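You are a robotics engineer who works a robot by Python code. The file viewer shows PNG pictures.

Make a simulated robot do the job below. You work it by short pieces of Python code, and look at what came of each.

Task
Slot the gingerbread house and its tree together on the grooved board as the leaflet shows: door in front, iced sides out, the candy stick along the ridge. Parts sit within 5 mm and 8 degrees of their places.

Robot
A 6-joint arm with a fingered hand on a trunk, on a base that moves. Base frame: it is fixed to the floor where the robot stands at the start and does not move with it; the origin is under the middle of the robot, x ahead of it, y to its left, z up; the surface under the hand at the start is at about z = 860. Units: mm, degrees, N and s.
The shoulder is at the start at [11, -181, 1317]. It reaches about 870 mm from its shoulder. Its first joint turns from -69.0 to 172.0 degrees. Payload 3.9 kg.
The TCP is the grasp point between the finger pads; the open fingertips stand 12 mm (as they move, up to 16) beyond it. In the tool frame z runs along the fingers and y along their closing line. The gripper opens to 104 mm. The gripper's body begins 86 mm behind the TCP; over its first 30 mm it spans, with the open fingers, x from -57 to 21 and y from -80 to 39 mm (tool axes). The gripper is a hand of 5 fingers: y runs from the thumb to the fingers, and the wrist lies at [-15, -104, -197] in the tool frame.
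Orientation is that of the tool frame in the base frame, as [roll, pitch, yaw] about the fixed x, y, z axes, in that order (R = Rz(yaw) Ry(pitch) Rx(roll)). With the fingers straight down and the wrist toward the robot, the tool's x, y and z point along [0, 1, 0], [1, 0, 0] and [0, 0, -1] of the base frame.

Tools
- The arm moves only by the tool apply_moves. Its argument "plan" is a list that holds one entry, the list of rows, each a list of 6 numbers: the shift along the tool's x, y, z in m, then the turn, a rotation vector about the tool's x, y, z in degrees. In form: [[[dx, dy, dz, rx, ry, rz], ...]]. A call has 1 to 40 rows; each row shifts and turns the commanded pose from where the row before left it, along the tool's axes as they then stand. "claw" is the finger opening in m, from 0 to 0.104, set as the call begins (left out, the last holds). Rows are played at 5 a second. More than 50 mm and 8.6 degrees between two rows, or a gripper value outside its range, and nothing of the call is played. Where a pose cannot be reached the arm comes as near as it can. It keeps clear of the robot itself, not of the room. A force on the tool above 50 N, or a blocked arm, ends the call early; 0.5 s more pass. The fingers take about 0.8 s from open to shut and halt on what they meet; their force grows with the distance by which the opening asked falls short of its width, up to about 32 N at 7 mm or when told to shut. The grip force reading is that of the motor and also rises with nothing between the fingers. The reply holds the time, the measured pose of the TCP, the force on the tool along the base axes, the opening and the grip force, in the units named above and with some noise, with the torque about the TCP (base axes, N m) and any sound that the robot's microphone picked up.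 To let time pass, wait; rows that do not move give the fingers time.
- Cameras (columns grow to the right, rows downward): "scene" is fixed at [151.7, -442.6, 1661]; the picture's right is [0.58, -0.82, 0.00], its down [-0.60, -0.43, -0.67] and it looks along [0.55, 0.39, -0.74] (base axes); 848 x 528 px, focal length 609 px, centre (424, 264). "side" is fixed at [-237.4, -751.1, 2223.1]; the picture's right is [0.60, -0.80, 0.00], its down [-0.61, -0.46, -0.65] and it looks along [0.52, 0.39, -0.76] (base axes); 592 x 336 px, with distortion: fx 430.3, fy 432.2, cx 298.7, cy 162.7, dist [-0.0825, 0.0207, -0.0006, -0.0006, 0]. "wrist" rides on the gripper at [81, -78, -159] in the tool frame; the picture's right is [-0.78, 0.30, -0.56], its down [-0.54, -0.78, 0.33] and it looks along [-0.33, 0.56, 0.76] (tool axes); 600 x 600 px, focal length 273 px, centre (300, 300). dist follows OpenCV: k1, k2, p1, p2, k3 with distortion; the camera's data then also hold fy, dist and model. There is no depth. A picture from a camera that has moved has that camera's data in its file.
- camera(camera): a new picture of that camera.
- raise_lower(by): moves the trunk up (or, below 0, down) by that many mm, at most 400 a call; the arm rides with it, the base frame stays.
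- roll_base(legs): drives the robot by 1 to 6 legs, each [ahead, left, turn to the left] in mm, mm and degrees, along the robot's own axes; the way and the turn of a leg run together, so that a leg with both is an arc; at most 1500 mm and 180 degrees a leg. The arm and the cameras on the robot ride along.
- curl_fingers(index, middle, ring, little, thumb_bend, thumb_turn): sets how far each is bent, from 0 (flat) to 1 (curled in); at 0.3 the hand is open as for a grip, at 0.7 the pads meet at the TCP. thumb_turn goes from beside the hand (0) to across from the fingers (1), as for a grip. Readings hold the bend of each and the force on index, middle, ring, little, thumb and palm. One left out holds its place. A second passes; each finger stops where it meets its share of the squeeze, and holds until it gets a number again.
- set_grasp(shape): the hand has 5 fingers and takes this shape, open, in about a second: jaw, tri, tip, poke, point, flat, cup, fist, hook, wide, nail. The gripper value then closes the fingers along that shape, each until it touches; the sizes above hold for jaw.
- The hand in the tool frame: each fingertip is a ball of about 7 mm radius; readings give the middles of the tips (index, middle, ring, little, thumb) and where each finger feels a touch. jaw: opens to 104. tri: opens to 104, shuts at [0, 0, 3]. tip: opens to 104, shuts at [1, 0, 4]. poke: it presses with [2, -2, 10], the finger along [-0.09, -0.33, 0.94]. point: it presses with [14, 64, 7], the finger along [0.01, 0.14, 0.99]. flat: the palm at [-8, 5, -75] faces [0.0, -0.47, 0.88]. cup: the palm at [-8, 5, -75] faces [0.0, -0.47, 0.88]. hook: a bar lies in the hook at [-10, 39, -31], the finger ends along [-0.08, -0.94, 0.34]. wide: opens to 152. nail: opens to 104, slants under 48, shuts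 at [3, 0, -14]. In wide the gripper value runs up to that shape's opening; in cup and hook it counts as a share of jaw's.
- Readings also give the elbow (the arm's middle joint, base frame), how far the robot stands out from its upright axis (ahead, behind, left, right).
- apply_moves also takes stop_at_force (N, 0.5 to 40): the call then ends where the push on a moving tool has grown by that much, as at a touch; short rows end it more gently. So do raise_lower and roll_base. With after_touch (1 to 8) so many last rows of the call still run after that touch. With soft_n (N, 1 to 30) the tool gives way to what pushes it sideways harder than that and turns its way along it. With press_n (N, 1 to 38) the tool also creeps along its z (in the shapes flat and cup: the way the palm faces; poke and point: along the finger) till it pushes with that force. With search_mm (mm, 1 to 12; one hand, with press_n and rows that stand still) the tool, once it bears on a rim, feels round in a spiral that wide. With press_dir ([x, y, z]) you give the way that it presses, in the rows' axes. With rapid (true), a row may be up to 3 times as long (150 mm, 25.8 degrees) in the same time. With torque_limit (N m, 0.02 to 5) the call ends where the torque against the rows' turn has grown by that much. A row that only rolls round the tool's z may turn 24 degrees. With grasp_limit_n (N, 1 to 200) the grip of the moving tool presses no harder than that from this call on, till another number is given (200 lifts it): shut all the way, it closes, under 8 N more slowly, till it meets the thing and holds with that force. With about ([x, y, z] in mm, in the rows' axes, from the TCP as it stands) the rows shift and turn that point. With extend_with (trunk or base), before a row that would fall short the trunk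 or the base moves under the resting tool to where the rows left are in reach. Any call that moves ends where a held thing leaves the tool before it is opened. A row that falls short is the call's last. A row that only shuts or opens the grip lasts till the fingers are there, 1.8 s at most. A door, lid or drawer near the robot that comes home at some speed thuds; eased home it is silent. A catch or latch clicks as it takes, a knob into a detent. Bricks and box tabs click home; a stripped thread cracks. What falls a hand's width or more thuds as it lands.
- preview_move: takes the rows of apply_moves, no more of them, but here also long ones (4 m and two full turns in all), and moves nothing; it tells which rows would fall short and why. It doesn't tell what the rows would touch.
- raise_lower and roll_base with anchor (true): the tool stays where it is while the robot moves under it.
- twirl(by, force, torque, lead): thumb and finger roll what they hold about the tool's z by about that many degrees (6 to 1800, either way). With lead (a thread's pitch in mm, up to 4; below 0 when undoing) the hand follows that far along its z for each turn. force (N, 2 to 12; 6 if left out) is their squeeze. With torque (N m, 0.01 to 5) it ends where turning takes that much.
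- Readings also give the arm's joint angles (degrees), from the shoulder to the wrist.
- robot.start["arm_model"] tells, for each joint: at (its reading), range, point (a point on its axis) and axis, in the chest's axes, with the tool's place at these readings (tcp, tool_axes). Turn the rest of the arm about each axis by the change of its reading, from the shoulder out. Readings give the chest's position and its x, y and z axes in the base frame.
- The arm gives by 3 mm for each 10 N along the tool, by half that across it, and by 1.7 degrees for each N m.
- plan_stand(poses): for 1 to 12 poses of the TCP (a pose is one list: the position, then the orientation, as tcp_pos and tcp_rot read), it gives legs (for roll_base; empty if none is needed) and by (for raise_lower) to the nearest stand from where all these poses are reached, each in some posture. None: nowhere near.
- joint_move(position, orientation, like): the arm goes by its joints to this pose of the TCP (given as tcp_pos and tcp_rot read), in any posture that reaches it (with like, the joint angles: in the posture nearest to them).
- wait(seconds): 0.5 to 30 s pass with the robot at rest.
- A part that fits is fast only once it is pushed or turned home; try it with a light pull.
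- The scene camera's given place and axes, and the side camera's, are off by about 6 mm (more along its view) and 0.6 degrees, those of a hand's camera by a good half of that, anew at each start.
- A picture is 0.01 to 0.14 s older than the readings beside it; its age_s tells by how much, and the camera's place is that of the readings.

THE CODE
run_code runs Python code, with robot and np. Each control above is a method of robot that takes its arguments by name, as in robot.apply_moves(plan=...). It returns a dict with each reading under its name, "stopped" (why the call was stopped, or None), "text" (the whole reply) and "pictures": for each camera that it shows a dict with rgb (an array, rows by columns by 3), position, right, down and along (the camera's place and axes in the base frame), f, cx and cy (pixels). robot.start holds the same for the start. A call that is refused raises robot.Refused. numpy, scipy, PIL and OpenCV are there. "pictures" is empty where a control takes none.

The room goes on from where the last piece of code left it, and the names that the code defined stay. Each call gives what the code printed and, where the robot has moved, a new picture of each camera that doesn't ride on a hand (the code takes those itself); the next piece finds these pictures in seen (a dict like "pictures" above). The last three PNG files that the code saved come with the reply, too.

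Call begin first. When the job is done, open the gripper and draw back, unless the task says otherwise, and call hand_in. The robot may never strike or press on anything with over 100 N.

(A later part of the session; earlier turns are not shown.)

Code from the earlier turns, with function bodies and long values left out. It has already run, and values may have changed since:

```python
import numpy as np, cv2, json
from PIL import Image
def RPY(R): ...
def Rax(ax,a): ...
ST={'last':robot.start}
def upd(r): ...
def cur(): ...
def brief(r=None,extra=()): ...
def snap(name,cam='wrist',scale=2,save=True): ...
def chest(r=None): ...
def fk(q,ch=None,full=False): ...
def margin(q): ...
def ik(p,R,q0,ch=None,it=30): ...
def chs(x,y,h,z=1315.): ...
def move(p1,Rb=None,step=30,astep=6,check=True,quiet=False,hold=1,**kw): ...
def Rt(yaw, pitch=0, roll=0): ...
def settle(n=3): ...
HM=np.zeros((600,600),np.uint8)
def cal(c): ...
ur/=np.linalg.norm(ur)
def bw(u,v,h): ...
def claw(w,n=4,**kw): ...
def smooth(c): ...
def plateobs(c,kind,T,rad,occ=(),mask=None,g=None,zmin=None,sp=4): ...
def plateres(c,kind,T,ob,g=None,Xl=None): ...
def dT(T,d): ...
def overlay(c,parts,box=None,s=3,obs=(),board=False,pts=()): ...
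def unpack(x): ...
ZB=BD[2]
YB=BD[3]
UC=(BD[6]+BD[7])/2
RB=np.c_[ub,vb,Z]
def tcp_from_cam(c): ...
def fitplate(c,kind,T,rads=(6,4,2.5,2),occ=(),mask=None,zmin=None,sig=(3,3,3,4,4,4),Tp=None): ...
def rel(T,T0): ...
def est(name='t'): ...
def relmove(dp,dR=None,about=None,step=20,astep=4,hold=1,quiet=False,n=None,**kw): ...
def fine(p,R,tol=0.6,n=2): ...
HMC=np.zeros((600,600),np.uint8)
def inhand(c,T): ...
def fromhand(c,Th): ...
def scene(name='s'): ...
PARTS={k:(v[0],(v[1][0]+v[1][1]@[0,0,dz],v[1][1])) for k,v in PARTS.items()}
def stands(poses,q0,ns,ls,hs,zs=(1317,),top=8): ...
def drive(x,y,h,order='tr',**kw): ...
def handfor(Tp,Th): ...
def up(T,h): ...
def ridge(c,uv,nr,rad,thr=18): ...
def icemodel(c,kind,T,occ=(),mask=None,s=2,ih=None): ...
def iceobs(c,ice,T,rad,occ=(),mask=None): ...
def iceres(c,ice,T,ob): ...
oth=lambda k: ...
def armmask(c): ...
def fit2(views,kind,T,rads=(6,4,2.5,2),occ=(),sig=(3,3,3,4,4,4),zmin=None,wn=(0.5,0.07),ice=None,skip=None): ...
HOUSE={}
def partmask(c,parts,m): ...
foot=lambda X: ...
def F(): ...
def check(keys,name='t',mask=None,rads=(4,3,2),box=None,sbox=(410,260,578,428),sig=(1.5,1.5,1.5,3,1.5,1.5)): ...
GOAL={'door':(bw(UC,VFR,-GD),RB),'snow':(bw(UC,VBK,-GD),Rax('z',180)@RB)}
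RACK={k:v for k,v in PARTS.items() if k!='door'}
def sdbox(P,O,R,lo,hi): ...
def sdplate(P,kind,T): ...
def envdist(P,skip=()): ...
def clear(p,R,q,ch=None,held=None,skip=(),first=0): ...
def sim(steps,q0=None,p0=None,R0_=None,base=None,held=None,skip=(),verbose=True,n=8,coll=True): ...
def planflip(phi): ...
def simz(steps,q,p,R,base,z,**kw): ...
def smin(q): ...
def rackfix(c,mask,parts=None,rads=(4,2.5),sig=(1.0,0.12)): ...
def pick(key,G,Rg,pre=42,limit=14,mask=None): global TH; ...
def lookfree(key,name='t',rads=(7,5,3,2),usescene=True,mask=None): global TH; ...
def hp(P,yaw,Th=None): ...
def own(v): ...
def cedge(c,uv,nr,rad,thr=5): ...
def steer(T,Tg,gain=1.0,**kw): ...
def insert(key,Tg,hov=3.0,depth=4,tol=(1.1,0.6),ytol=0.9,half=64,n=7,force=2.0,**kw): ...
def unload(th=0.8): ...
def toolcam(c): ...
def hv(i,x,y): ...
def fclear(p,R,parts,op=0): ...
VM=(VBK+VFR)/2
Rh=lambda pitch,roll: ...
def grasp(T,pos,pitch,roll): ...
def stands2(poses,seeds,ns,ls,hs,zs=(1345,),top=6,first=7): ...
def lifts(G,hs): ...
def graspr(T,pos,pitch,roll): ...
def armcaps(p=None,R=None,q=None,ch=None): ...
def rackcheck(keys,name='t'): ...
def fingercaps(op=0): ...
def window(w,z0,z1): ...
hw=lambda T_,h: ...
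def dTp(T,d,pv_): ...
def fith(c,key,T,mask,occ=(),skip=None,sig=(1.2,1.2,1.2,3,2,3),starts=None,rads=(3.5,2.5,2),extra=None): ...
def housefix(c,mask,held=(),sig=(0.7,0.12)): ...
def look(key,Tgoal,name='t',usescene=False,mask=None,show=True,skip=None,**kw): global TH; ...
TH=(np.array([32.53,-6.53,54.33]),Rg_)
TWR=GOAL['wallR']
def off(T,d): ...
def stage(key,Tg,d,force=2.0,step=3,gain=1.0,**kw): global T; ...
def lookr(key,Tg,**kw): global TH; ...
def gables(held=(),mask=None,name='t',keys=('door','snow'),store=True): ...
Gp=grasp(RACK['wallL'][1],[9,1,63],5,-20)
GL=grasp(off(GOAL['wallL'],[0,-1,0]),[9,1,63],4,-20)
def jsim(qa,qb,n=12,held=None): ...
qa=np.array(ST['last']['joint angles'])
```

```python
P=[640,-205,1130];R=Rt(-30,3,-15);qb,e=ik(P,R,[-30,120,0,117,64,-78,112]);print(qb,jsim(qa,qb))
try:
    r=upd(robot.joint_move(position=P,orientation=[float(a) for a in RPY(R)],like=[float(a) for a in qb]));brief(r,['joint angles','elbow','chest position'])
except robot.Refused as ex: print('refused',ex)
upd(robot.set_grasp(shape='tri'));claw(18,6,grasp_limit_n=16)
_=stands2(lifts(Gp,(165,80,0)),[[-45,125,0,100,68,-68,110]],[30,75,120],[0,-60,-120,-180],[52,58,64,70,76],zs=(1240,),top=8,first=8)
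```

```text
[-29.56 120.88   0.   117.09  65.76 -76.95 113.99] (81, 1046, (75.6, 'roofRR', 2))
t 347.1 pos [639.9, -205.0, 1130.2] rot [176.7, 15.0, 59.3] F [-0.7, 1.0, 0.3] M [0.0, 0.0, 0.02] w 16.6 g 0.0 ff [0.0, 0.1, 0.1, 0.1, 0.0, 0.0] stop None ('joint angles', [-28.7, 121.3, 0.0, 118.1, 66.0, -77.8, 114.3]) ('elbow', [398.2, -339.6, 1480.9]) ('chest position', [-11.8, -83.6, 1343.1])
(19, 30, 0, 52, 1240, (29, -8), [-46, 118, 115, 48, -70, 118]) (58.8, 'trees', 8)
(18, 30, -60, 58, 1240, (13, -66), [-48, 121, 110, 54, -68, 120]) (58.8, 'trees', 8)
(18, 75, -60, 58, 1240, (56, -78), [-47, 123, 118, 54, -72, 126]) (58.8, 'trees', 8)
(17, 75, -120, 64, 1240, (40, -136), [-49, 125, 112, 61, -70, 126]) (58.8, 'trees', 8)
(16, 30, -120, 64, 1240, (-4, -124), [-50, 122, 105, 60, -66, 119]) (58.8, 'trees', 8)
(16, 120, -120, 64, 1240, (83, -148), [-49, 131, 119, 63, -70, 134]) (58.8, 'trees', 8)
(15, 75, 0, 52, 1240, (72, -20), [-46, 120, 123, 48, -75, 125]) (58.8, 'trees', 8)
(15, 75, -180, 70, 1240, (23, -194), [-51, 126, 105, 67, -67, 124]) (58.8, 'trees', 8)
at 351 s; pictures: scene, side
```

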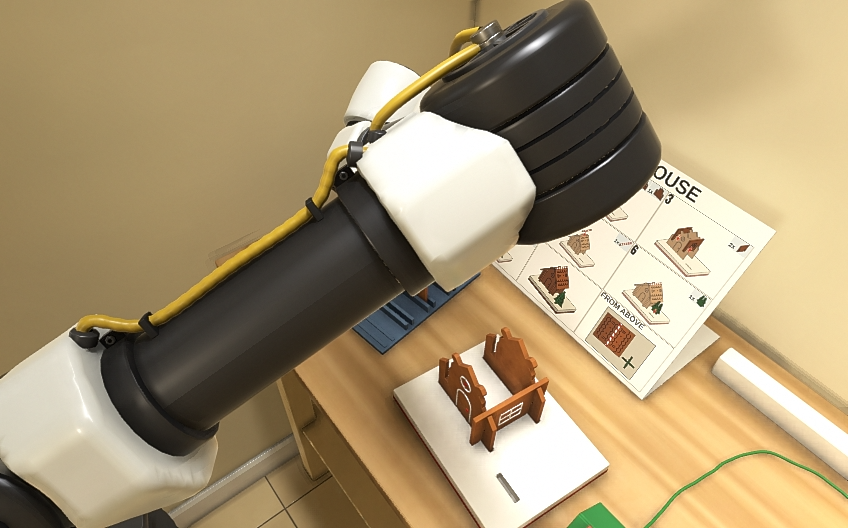

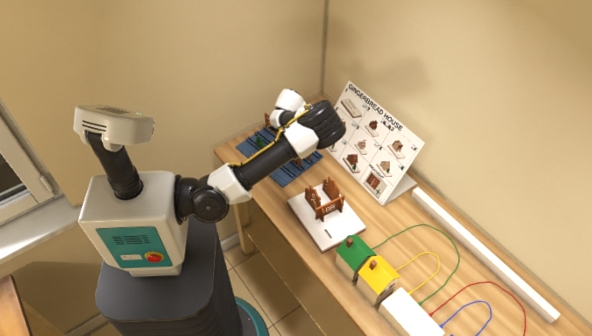

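```python
mm,cc,*_=sim([('b',13,-66,58,'tr')])
drive(13,-66,58)
r=upd(robot.raise_lower(by=-60));brief(r,['chest position','chest axes','joint angles'])
move(cur()[0]+[0,0,25],step=15)
r=upd(robot.raise_lower(by=-43));brief(r,['chest position','chest axes','joint angles'])
print(chs(*r['robot x, y, heading'],1240))
```

```text
b [ 658.  -10. 1130.] q [-28, 121, 118, 66, -77, 114] margin 26 clear (123.5, 'wallL', 9)
t 352.7 pos [661.6, -13.9, 1130.1] rot [176.7, 14.9, 76.7] F [-0.2, -0.8, -0.4] M [-0.03, -0.05, -0.02] w 17.1 g 0.1 ff [0.0, 0.0, 0.1, 0.1, 0.1, 0.1] stop None ('robot x, y, heading', [16.4, -63.5, 57.7]) ('joint angles', [-28.7, 121.3, 0.0, 118.0, 66.1, -77.7, 114.2]) ('elbow', [470.4, -210.6, 1482.3])
t 354.1 pos [659.9, -13.2, 1070.2] rot [176.7, 14.9, 76.7] F [0.8, 0.1, -0.1] M [0.01, 0.02, -0.02] w 17.1 g 0.0 ff [0.1, 0.0, 0.0, 0.0, 0.0, 0.0] stop None ('chest position', [4.7, -88.3, 1286.2]) ('chest axes', [[0.5349, 0.8448, -0.014], [-0.8449, 0.535, 0.0037], [0.0107, 0.0099, 0.9999]]) ('joint angles', [-27.3, 120.0, 0.0, 118.6, 65.1, -78.8, 114.0])
t 355.9 pos [658.5, -11.8, 1094.4] rot [176.7, 14.9, 76.7] F [0.8, 0.4, 0.6] M [-0.01, -0.01, 0.01] w 17.1 g 0.0 ff [0.1, 0.0, 0.0, 0.0, 0.0, 0.0] stop None ('joint angles', [-23.5, 120.8, 0.0, 119.2, 67.8, -80.6, 111.8])
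t 357.1 pos [658.7, -11.9, 1052.2] rot [176.7, 14.9, 76.7] F [0.3, 1.1, -0.1] M [-0.05, 0.0, -0.03] w 17.1 g 0.0 ff [0.0, 0.0, 0.0, 0.1, 0.0, 0.0] stop None ('chest position', [5.7, -82.9, 1240.7]) ('chest axes', [[0.5345, 0.8444, -0.0349], [-0.8449, 0.535, 0.0036], [0.0217, 0.0275, 0.9994]]) ('joint angles', [-20.3, 117.9, 0.0, 120.2, 66.3, -83.3, 110.6])
(array([   3.35,  -86.01, 1240.  ]), array([[ 0.53, -0.85,  0.  ],
       [ 0.85,  0.53,  0.  ],
       [ 0.  ,  0.  ,  1.  ]]))
at 357 s; pictures: scene, side
```

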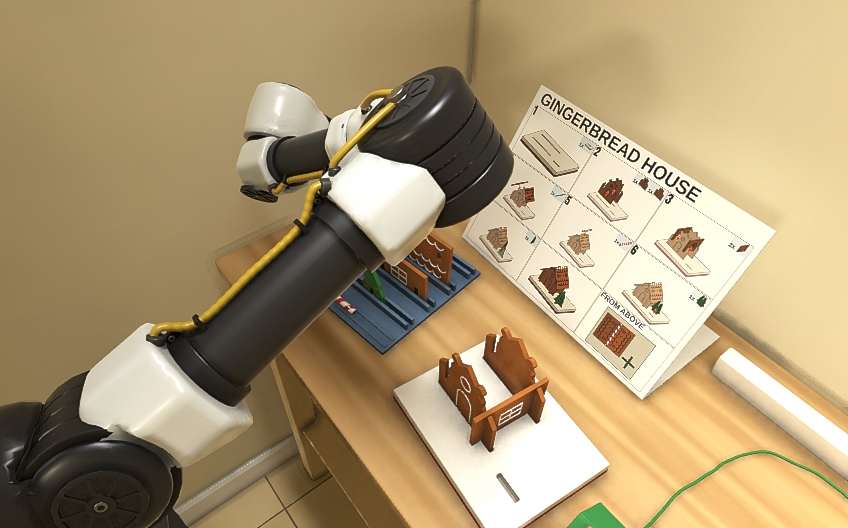

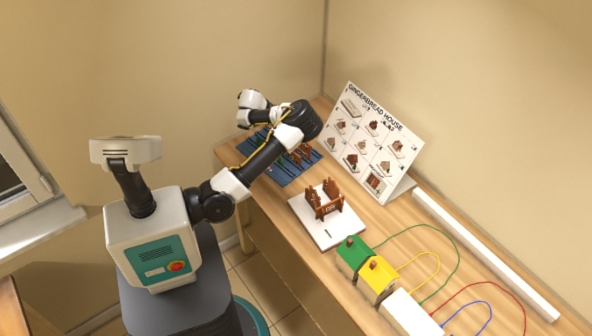

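```python
def chs(x,y,h,z=None):
    r=ST['last'];cp,cR=chest(r);x0,y0,h0=r['robot x, y, heading'];D=Rax('z',h-h0)
    p=np.array([x,y,0])+D@(cp-[x0,y0,0])
    if z is not None: p[2]=z
    return p,D@cR
THn=(Gp[1].T@(RACK['wallL'][1][0]-Gp[0]),Gp[1].T@RACK['wallL'][1][1]);TWL=off(GOAL['wallL'],[0,-1,0])
hw=lambda T_,h,Th=None:handfor(up(T_,h),Th or TH)
for b in [(60,35,34),(70,30,33),(80,50,31),(55,40,33)]:
    st=[('m',Gp[0]+[0,0,42],Gp[1]),('m',*Gp),('m',Gp[0]+[0,0,150],Gp[1]),('b',*b,'rt'),('m',*handfor((bw(UC-60,VM+10,140),Rax('z',-55)@RB),THn)),('m',*hw(off(TWL,[0,-40,0]),110,THn)),('m',*hw(TWL,80,THn)),('m',*hw(TWL,0,THn))]
    print(b);_=sim(st,skip=('wallLR',))
```

```text
(60, 35, 34)
m [677. -36. 972.] q [-35, 115, 115, 54, -77, 112] margin 25 clear (28.3, 'trees', 0)
m [677. -36. 930.] q [-45, 119, 112, 53, -70, 119] margin 21 clear (6.1, 'trees', 1)
m [ 677.  -36. 1080.] q [-15, 112, 117, 61, -89, 98] margin 25 clear (17.7, 'trees', 0)
b [ 676. -205. 1080.] q [-15, 112, 117, 61, -89, 98] margin 25 clear (67.2, 'snowH', 0)
m [ 592. -217. 1086.] q [-18, 125, 115, 98, -99, 133] margin 15 clear (83.6, 'snowH', 2)
m [ 593. -185. 1056.] q [-37, 140, 93, 132, -93, 145] margin 7 clear (70.9, 'doorH', 3)
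m [ 577. -222. 1026.] q [-33, 129, 99, 122, -94, 150] margin 8 clear (30.6, 'doorH', 3)
m [ 577. -222.  946.] q [-48, 133, 95, 124, -81, 149] margin 14 clear (-1.5, 'doorH', 5)
(70, 30, 33)
m [677. -36. 972.] q [-35, 115, 115, 54, -77, 112] margin 25 clear (28.3, 'trees', 0)
m [677. -36. 930.] q [-45, 119, 112, 53, -70, 119] margin 21 clear (6.1, 'trees', 1)
m [ 677.  -36. 1080.] q [-15, 112, 117, 61, -89, 98] margin 25 clear (17.7, 'trees', 0)
b [ 681. -221. 1080.] q [-15, 112, 117, 61, -89, 98] margin 25 clear (67.6, 'snowH', 0)
m [ 592. -217. 1086.] q [-19, 129, 116, 101, -96, 134] margin 17 clear (83.0, 'snowH', 2)
m [ 593. -185. 1056.] q [-37, 142, 95, 133, -92, 146] margin 5 clear (70.9, 'doorH', 3)
m [ 577. -222. 1026.] q [-34, 132, 101, 124, -92, 150] margin 6 clear (30.6, 'doorH', 3)
m [ 577. -222.  946.] q [-48, 135, 97, 126, -79, 150] margin 11 clear (-1.5, 'doorH', 5)
(80, 50, 31)
m [677. -36. 972.] q [-35, 115, 115, 54, -77, 112] margin 25 clear (28.3, 'trees', 0)
m [677. -36. 930.] q [-45, 119, 112, 53, -70, 119] margin 21 clear (6.1, 'trees', 1)
m [ 677.  -36. 1080.] q [-15, 112, 117, 61, -89, 98] margin 25 clear (17.7, 'trees', 0)
b [ 682. -222. 1080.] q [-15, 112, 117, 61, -89, 98] margin 25 clear (67.1, 'snowH', 0)
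m [ 592. -217. 1086.] q [-18, 127, 118, 98, -97, 134] margin 17 clear (82.9, 'snowH', 2)
m [ 593. -185. 1056.] q [-36, 142, 97, 132, -91, 146] margin 5 clear (70.9, 'doorH', 3)
m [ 577. -222. 1026.] q [-33, 131, 102, 122, -92, 150] margin 6 clear (30.6, 'doorH', 3)
m [ 577. -222.  946.] q [-48, 134, 98, 123, -79, 150] margin 12 clear (-1.5, 'doorH', 5)
(55, 40, 33)
m [677. -36. 972.] q [-35, 115, 115, 54, -77, 112] margin 25 clear (28.3, 'trees', 0)
m [677. -36. 930.] q [-45, 119, 112, 53, -70, 119] margin 21 clear (6.1, 'trees', 1)
m [ 677.  -36. 1080.] q [-15, 112, 117, 61, -89, 98] margin 25 clear (17.7, 'trees', 0)
b [ 666. -211. 1080.] q [-15, 112, 117, 61, -89, 98] margin 25 clear (67.1, 'snowH', 0)
m [ 592. -217. 1086.] q [-21, 128, 113, 99, -96, 131] margin 18 clear (83.4, 'snowH', 2)
m [ 593. -185. 1056.] q [-39, 141, 91, 133, -93, 143] margin 5 clear (70.9, 'doorH', 3)
m [ 577. -222. 1026.] q [-36, 132, 96, 123, -93, 147] margin 6 clear (30.6, 'doorH', 3)
m [ 577. -222.  946.] q [-50, 135, 93, 126, -80, 146] margin 11 clear (-1.5, 'doorH', 5)
at 357 s; pictures: none, as the robot has not moved
```

```python
move(Gp[0]+[0,0,70],Gp[1],step=15);move(Gp[0]+[0,0,35],Gp[1],step=10,stop_at_force=4)
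if pick('wallL',*Gp,pre=32,limit=16):
    r=relmove([0,0,22],step=4,stop_at_force=6)
    if not r['stopped']:
        del RACK['wallL'];relmove([0,0,130],step=12);settle(2);T=lookfree('wallL',usescene=False);print(ST['last']['mean force'],ST['last']['touch'])
```

```text
t 358.7 pos [677.3, -36.6, 999.2] rot [174.7, 20.0, 79.3] F [0.0, 0.1, -0.7] M [-0.02, 0.01, -0.01] w 17.1 g 0.2 ff [0.0, 0.0, 0.0, 0.0, 0.1, 0.0] stop None ('joint angles', [-29.3, 113.3, 0.0, 117.3, 56.1, -82.5, 108.8])
t 360.4 pos [677.6, -36.1, 965.4] rot [174.7, 20.1, 79.2] F [0.1, -0.2, -0.4] M [0.02, -0.01, 0.01] w 17.1 g 0.0 ff [0.1, 0.1, 0.0, 0.1, 0.1, 0.0] stop None ('joint angles', [-36.7, 116.2, 0.0, 115.8, 54.7, -77.4, 114.4])
hover err [ 0.99 -0.56 -3.79] [0.08 0.04 0.22]
t 363.2 pos [675.8, -37.0, 928.8] rot [174.8, 20.0, 79.8] F [-0.1, 0.3, -0.3] M [-0.02, 0.0, -0.02] w 17.1 g 0.0 ff [0.0, 0.1, 0.1, 0.0, 0.0, 0.1] stop None
grip err [-0.26 -0.19  0.57] [ 0.03  0.02 -0.35]
t 366.1 pos [675.9, -37.4, 928.5] rot [174.8, 20.0, 79.8] F [-0.8, -0.2, 0.5] M [-0.04, 0.0, -0.01] w 2.0 g 15.7 ff [8.1, 7.1, 0.0, 0.0, 15.5, 0.1] stop None ('fingertips', [[8.1, 8.3, 4.2], [-9.8, 8.7, 4.1], [-24.5, -5.1, -64.2], [-37.0, -5.7, -69.9], [-0.7, -9.7, 2.8]]) ('touch', [[7.7, 2.2, 4.5], [-9.0, 2.7, 2.3], None, None, [0.4, -3.8, 3.3]])
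F [-0.2, 0.03, 0.16]
t 367.6 pos [677.2, -37.1, 951.7] rot [174.8, 20.0, 79.8] F [0.0, -0.1, -0.9] M [-0.04, 0.01, -0.05] w 2.0 g 16.5 ff [8.4, 7.0, 0.0, 0.0, 15.3, 0.0] stop None
t 370.2 pos [677.3, -38.0, 1082.0] rot [174.7, 20.0, 79.8] F [-0.5, 0.5, -0.8] M [-0.02, 0.0, 0.01] w 2.0 g 15.9 ff [8.4, 6.9, 0.0, 0.0, 15.3, 0.1] stop None
fit [(114, 0.48), (21, 0.37)] slip [ 0.    0.6   0.72 -0.02 -0.32  0.31] cam [-0.03  0.02  0.   -0.   -0.    0.  ]
[-0.37, -0.31, -0.04] [[7.8, 2.8, 3.9], [-9.5, 2.9, 3.5], None, None, [-0.4, -3.5, 2.3]]
at 371 s; pictures: scene, side, a.png
```

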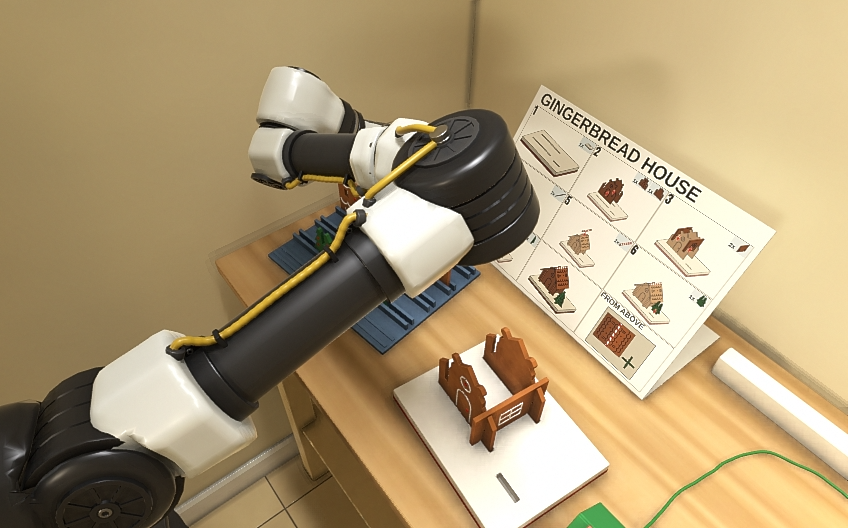

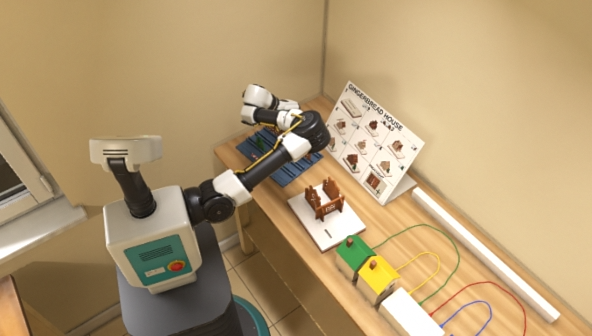

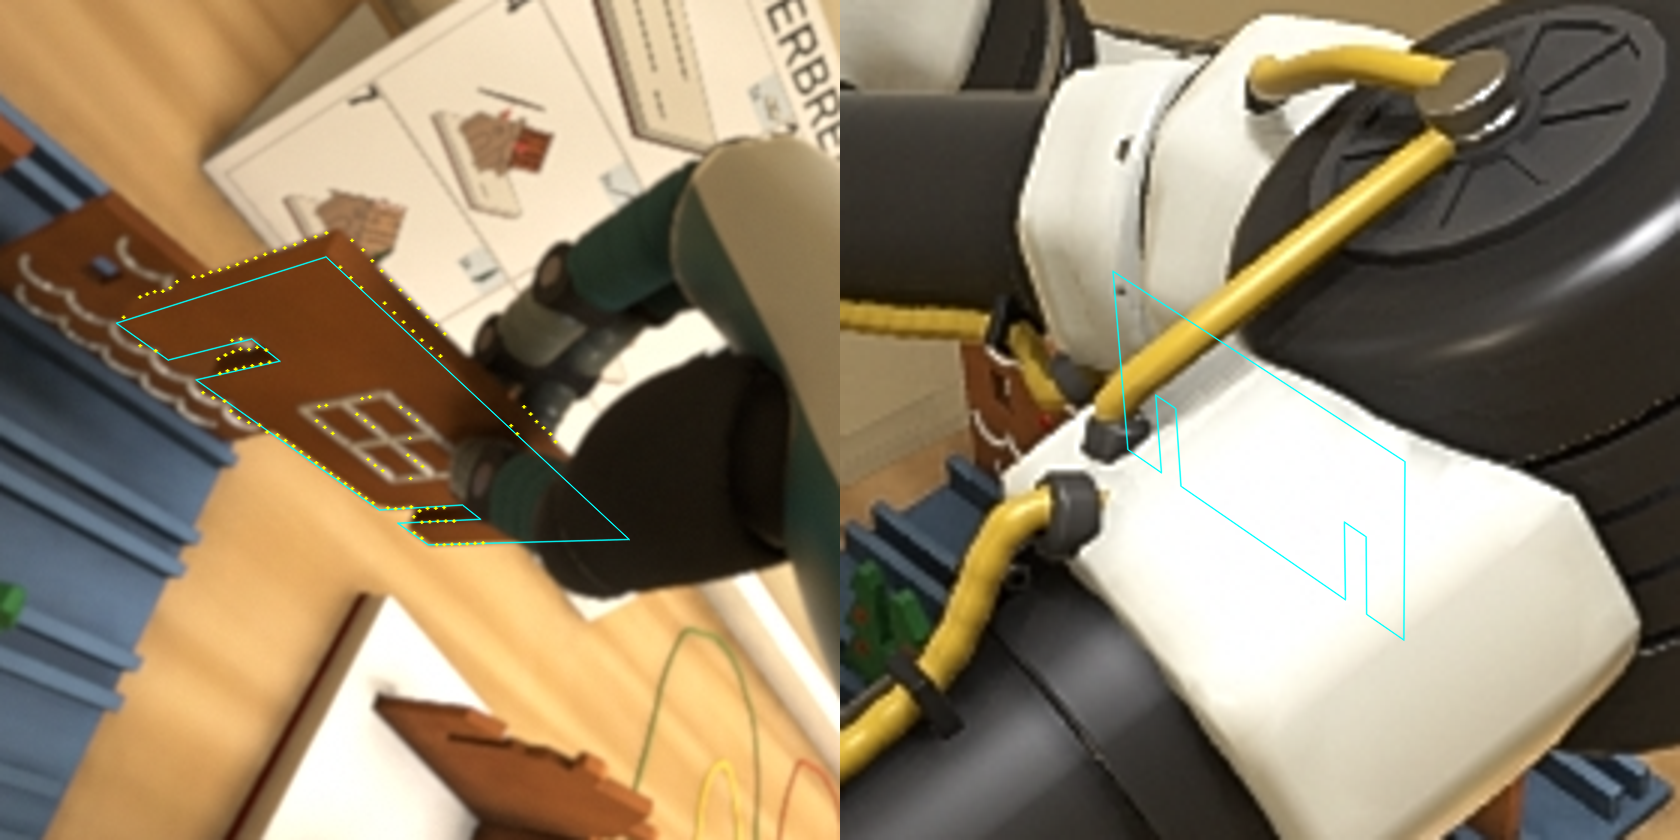

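```python
st=[('b',38,-15,46,'tr'),('b',60,35,34.7,'tr'),('m',*handfor((bw(UC-62,VM+10,142),Rax('z',-55)@RB),TH)),('m',*hw(off(TWL,[0,-25,0]),125)),('m',*hw(off(TWL,[0,-25,0]),100))]
mm,cc,*_=sim(st,held=('wall',TH))
if mm>5 and cc[0]>10:
    drive(38,-15,46);drive(60,35,34.7)
    mm,cc,*_=sim(st[2:],held=('wall',TH))
    if mm>4 and cc[0]>10:
        for s_ in st[2:]: move(s_[1],s_[2],step=12,astep=3)
        settle(2);T=look('wallL',TWL,name='c2',sig=(0.8,0.8,0.8,3,2,3))
```

```text
b [ 690. -124. 1082.] q [-13, 111, 119, 61, -91, 98] margin 23 clear (52.0, 'roofRR', 99)
b [ 678. -200. 1082.] q [-13, 111, 119, 61, -91, 98] margin 23 clear (38.9, 'snowH', 99)
m [ 592. -215. 1087.] q [-17, 124, 116, 98, -101, 134] margin 14 clear (27.9, 'snowH', 99)
m [ 587. -199. 1070.] q [-31, 134, 97, 127, -97, 148] margin 12 clear (24.9, 'doorH', 99)
m [ 587. -199. 1045.] q [-34, 134, 97, 127, -94, 149] margin 12 clear (29.2, 'doorH', 99)
t 373.3 pos [690.1, -124.1, 1081.2] rot [174.7, 19.8, 68.3] F [0.5, 0.0, -0.4] M [0.01, 0.01, 0.0] w 2.0 g 16.2 ff [8.3, 6.8, 0.1, 0.0, 15.2, 0.0] stop None ('robot x, y, heading', [36.5, -15.2, 45.9]) ('joint angles', [-13.7, 110.8, 0.0, 119.1, 61.1, -91.7, 97.9]) ('elbow', [443.4, -298.1, 1346.4])
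t 375.1 pos [679.9, -200.3, 1080.4] rot [174.9, 19.8, 57.0] F [0.7, 0.8, 1.0] M [0.01, -0.01, 0.0] w 1.7 g 16.0 ff [7.5, 7.5, 0.0, 0.0, 15.0, 0.0] stop None ('robot x, y, heading', [57.2, 37.5, 34.7]) ('joint angles', [-13.7, 110.8, 0.0, 119.0, 61.0, -91.7, 97.8]) ('elbow', [402.6, -320.5, 1344.5])
m [ 592. -215. 1087.] q [-16, 123, 116, 97, -102, 134] margin 12 clear (27.1, 'snowH', 99)
m [ 587. -199. 1070.] q [-30, 134, 97, 127, -98, 149] margin 13 clear (24.9, 'doorH', 99)
m [ 587. -199. 1045.] q [-34, 134, 97, 126, -94, 149] margin 13 clear (29.2, 'doorH', 99)
t 379.5 pos [592.2, -215.5, 1087.4] rot [174.6, 19.7, 11.0] F [0.0, -0.4, -0.4] M [-0.02, -0.01, 0.03] w 2.1 g 16.3 ff [8.0, 6.9, 0.1, 0.1, 15.1, 0.1] stop None ('joint angles', [-16.3, 123.8, 0.0, 117.3, 98.2, -102.7, 135.3])
t 383.3 pos [588.2, -197.7, 1070.2] rot [174.8, 19.4, -24.0] F [-0.2, 0.2, 0.5] M [0.02, -0.01, -0.01] w 1.0 g 16.3 ff [8.1, 6.4, 0.1, 0.1, 14.6, 0.1] stop None ('joint angles', [-29.8, 134.3, 0.0, 98.6, 127.5, -98.1, 150.0])
t 384.2 pos [585.1, -198.9, 1045.0] rot [174.7, 19.6, -24.6] F [-0.1, 0.4, 0.3] M [0.0, 0.03, 0.0] w 1.0 g 15.6 ff [8.0, 6.3, 0.0, 0.0, 14.4, 0.0] stop None ('joint angles', [-32.9, 133.7, 0.0, 98.9, 127.1, -95.1, 151.0])
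camfix [-2.33 -0.14 -0.92 -0.04  0.24 -0.  ] fit (105, 162) slip [ 0.35 -0.19  0.22  0.15 -1.44 -0.44]
   part rel goal [  1.47 -25.26 100.32   0.17  -1.57  -0.99]
at 385 s; pictures: scene, side, a.png
```

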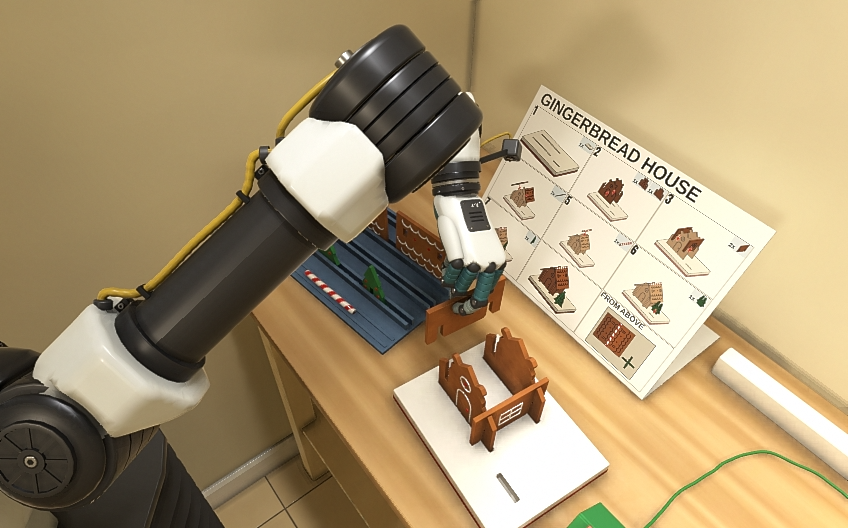

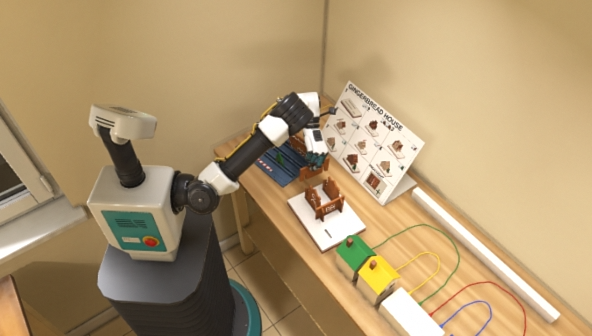

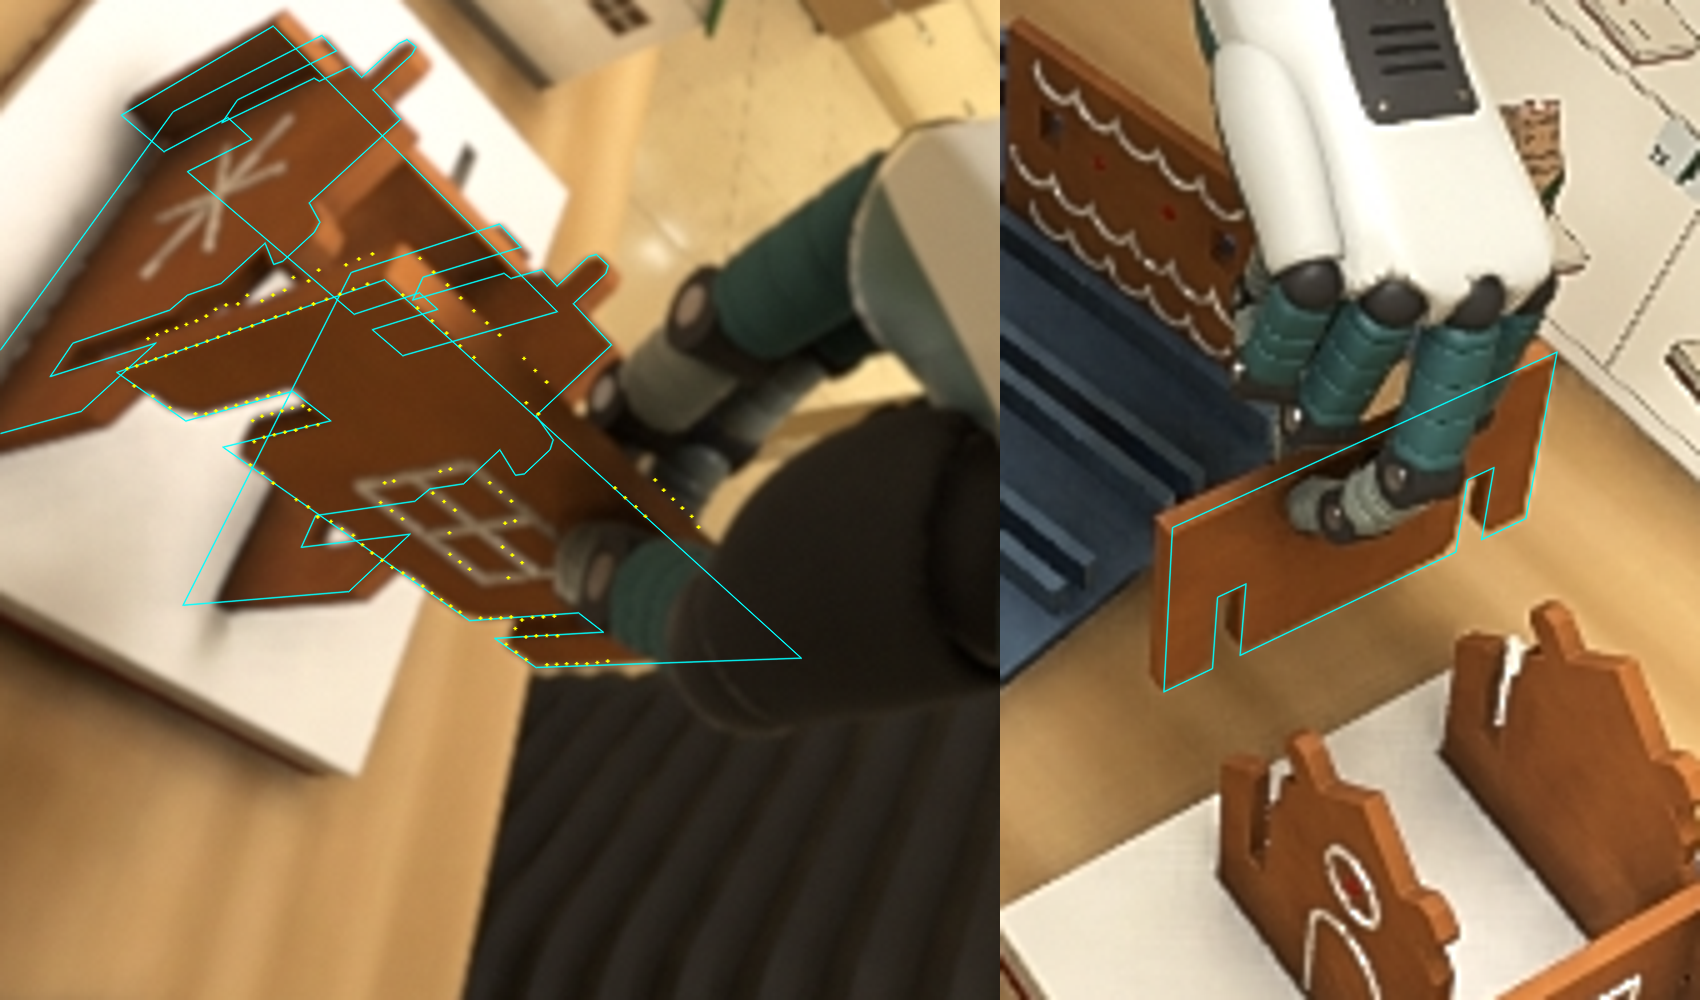

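```python
c=gables([('wall',TH)])
HOUSE['wallR']=('wall',off(TWR,[0,1.1,-0.5]))
T=look('wallL',TWL,name='c2',sig=(0.8,0.8,0.8,3,2,3),usescene=True);THref=TH
def midgoal(side):
    a=HOUSE['door'][1];b=HOUSE['snow'][1];pa=a[0]+a[1]@[44*side,0,55];pb=b[0]+b[1]@[-44*side,0,55];m=(pa+pb)/2;m[2]=ZB;d=pb-pa
    print('gable spacing',np.linalg.norm(d));return (m,Rax('z',np.degrees(np.arctan2(d[1],d[0]))-YB+90*side)@RB)
TWL=midgoal(-1);print(rel(TWL,GOAL['wallL']))
```

```text
board fix [-0.13  0.13  0.04 -0.03 -0.01  0.  ]
door [-1.24  0.38  0.05 -0.01 -0.11 -0.38] [(73, 0.43), (164, 0.19), (0, 0), (61, 0.1)]
snow [ 0.76 -1.21 -0.01 -0.28 -0.11 -0.41] [(135, 0.43), (147, 0.17), (33, 0.22), (0, 0)]
camfix [-2.54 -0.09 -0.79 -0.04  0.27  0.  ] fit (203, 298) slip [ 0.24  0.24 -0.34 -0.31  0.17  0.03]
   part rel goal [  1.61 -25.33  99.85  -0.12  -1.42  -0.97]
gable spacing 80.66014454280786
[-0.27 -1.    0.    0.    0.   -0.49]
at 385 s; pictures: a.png
```

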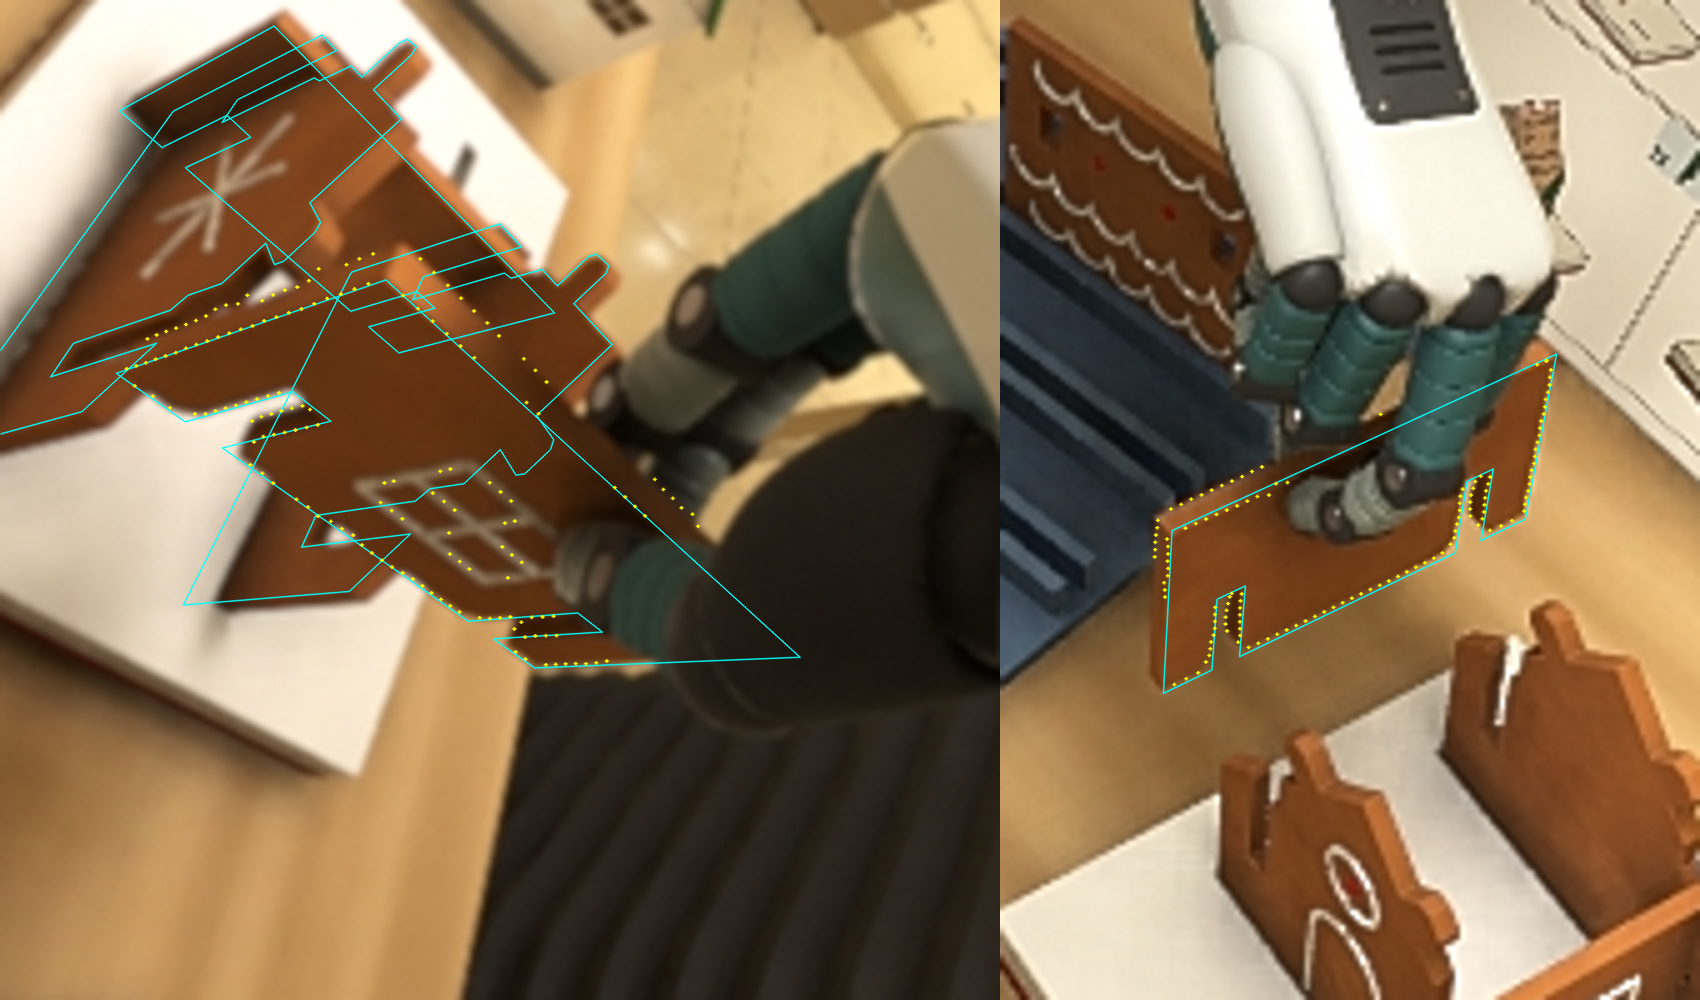

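```python
def stage(key,Tg,d,force=2.0,step=3,gain=1.0,**kw):
    global T
    e=rel(T,Tg);steer(T,off(Tg,[d[0],d[1],e[2]]),gain=gain,hold=0)
    r=relmove(Tg[1]@[0,0,d[2]-e[2]],step=step,stop_at_force=force,quiet=True);f_=F()
    print('stage',d,'stop' if r['stopped'] else '','F',f_@Tg[1],'ff',ST['last']['finger forces'])
    T=lookr(key,Tg,**kw);return r['stopped'] is None
steer(T,off(TWL,[0,-8,85]),step=6);settle(1);T=lookr('wallL',TWL,usescene=True,show=False)
ok=stage('wallL',TWL,[0,-0.3,50],usescene=True,show=False)
if ok: ok=stage('wallL',TWL,[0,0.2,33],step=2,usescene=True)
```

```text
camfix [-2.32 -1.02 -0.48 -0.03  0.22 -0.  ] fit (202, 285) slip [-0.25 -0.1  -0.36 -0.73  0.63  0.08]
   part rel goal [-1.28 -7.9  83.62 -0.5   0.37  0.13]
stage [0, -0.3, 50]  F [ 0.32 -0.52 -0.29] ff [8.1, 6.1, 0.0, 0.1, 14.3, 0.0]
camfix [-1.72 -0.12 -0.54 -0.    0.06 -0.02] fit (169, 243) slip [-0.27 -0.06 -0.28 -0.68  0.4   0.14]
   part rel goal [ 0.22 -1.   50.57 -0.11 -0.01  0.21]
stage [0, 0.2, 33] stop F [1.01 0.07 1.11] ff [8.3, 6.6, 0.1, 0.1, 15.1, 0.1]
camfix [-0.36 -0.39  0.7   0.02 -0.03  0.03] fit (151, 220) slip [-0.81 -0.73  1.24 -1.64  2.03  4.21]
   part rel goal [-0.12 -0.68 38.64 -1.15  1.73  4.32]
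at 394 s; pictures: scene, side, a.png
```

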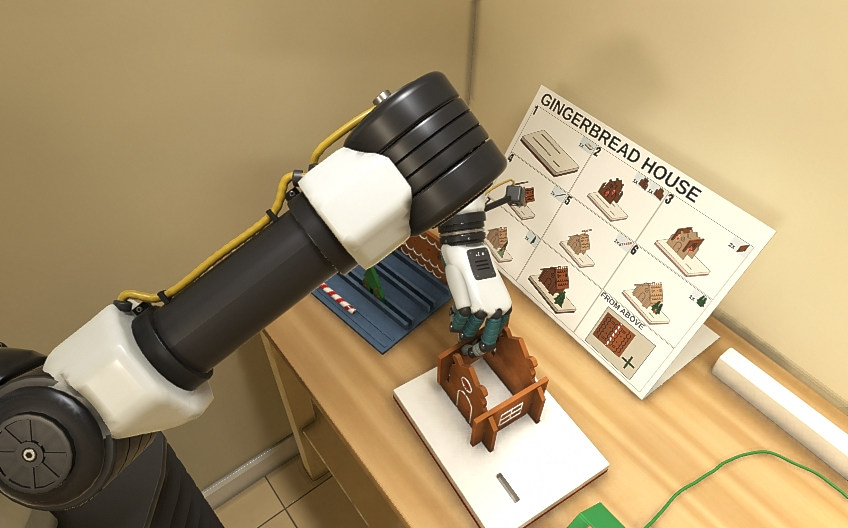

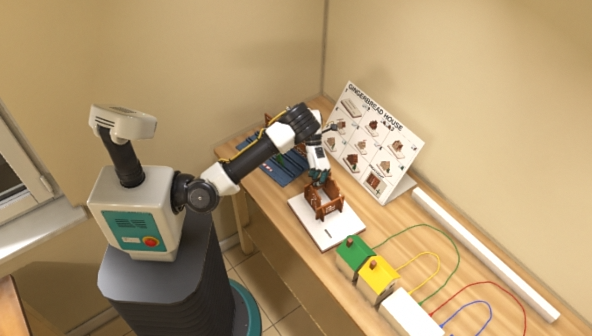

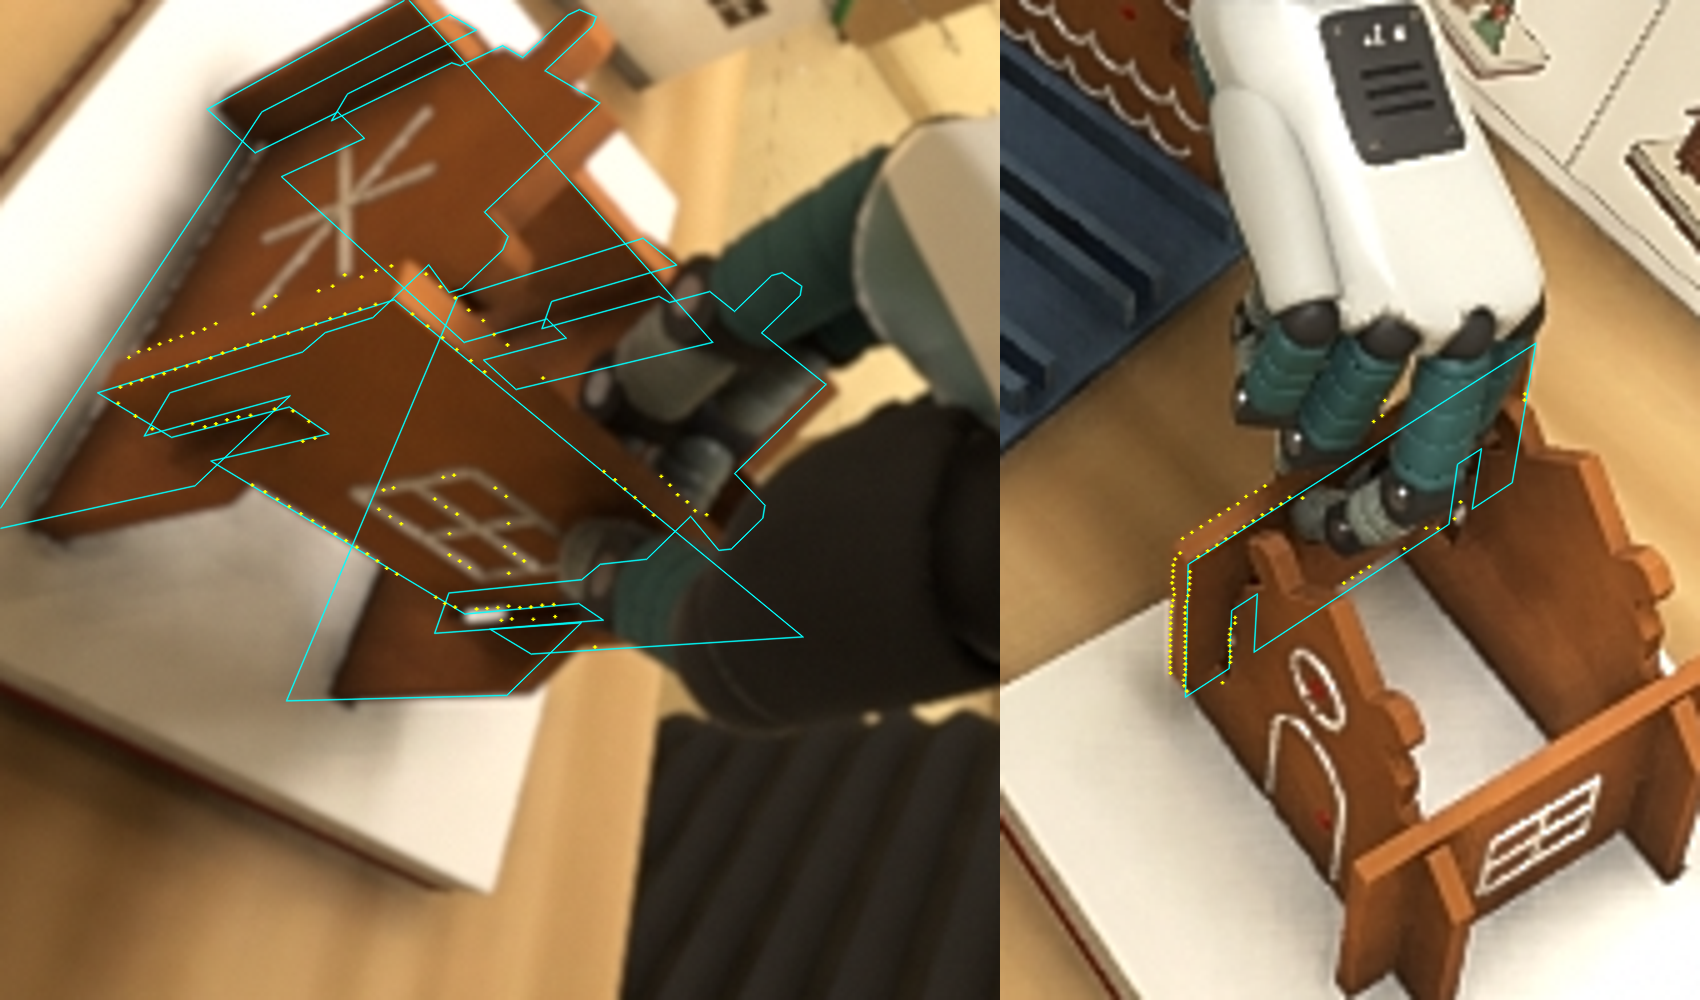

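```python
relmove([0,0,6],step=2,quiet=True);settle(1)
TH2=TH
T=look('wallL',TWL,usescene=True,show=False,sig=(0.6,0.6,0.6,2,2,3));THref=TH
steer(T,off(TWL,[0,0.6,43]));settle(1);T=lookr('wallL',TWL,usescene=True,show=False)
e=rel(T,TWL)
if abs(e[5])<1.3 and abs(e[1]-0.6)<1.2: ok=stage('wallL',TWL,[0,0.6,34],step=2,usescene=True)
```

```text
camfix [-0.11 -0.11  0.88 -0.02 -0.02  0.05] fit (162, 226) slip [-0.71 -0.01 -0.68  0.38 -0.38 -0.9 ]
   part rel goal [-1.08 -0.58 43.01 -0.68  1.35  3.34]
camfix [-0.53 -0.59 -0.08  0.02  0.02  0.04] fit (151, 211) slip [ 0.01 -0.15 -0.24  0.55  0.51  1.57]
   part rel goal [-1.81  0.54 42.97  0.66  0.56  1.42]
at 397 s; pictures: scene, side
```

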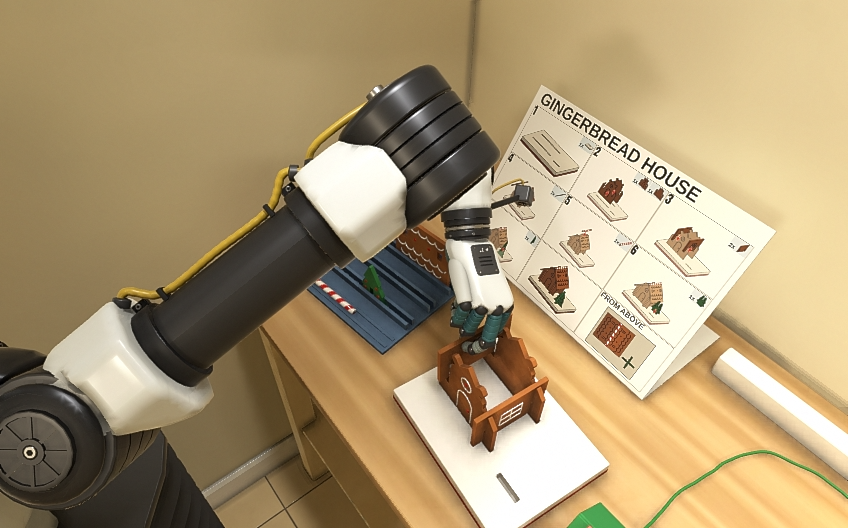

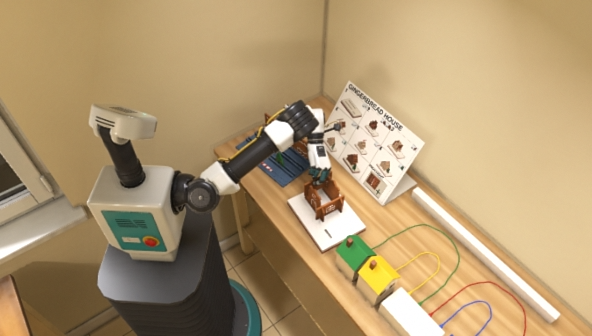

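```python
print(F()@TWL[1],ST['last']['moment'])
c=gables([('wall',TH)],store=False)
T=look('wallL',TWL,usescene=True,sig=(0.6,0.6,0.6,2,2,3))
```

```text
[ 0.12 -0.11 -0.05] [0.0, 0.04, 0.02]
board fix [ 0.22 -0.03 -0.01  0.    0.03  0.01]
door [ 0.32  0.29  0.04 -0.07 -0.1  -0.3 ] [(51, 0.33), (127, 0.17), (0, 0), (62, 0.07)]
snow [ 1.41 -1.09  0.1  -0.22 -0.12 -0.05] [(106, 0.46), (98, 0.11), (39, 0.14), (0, 0)]
camfix [-0.49 -0.59 -0.15  0.02  0.03  0.04] fit (137, 200) slip [-0.1  -0.03  0.01  0.11  0.37  0.29]
   part rel goal [-2.29  0.49 43.12  0.75  0.92  1.71]
at 398 s; pictures: scene, side, a.png
```

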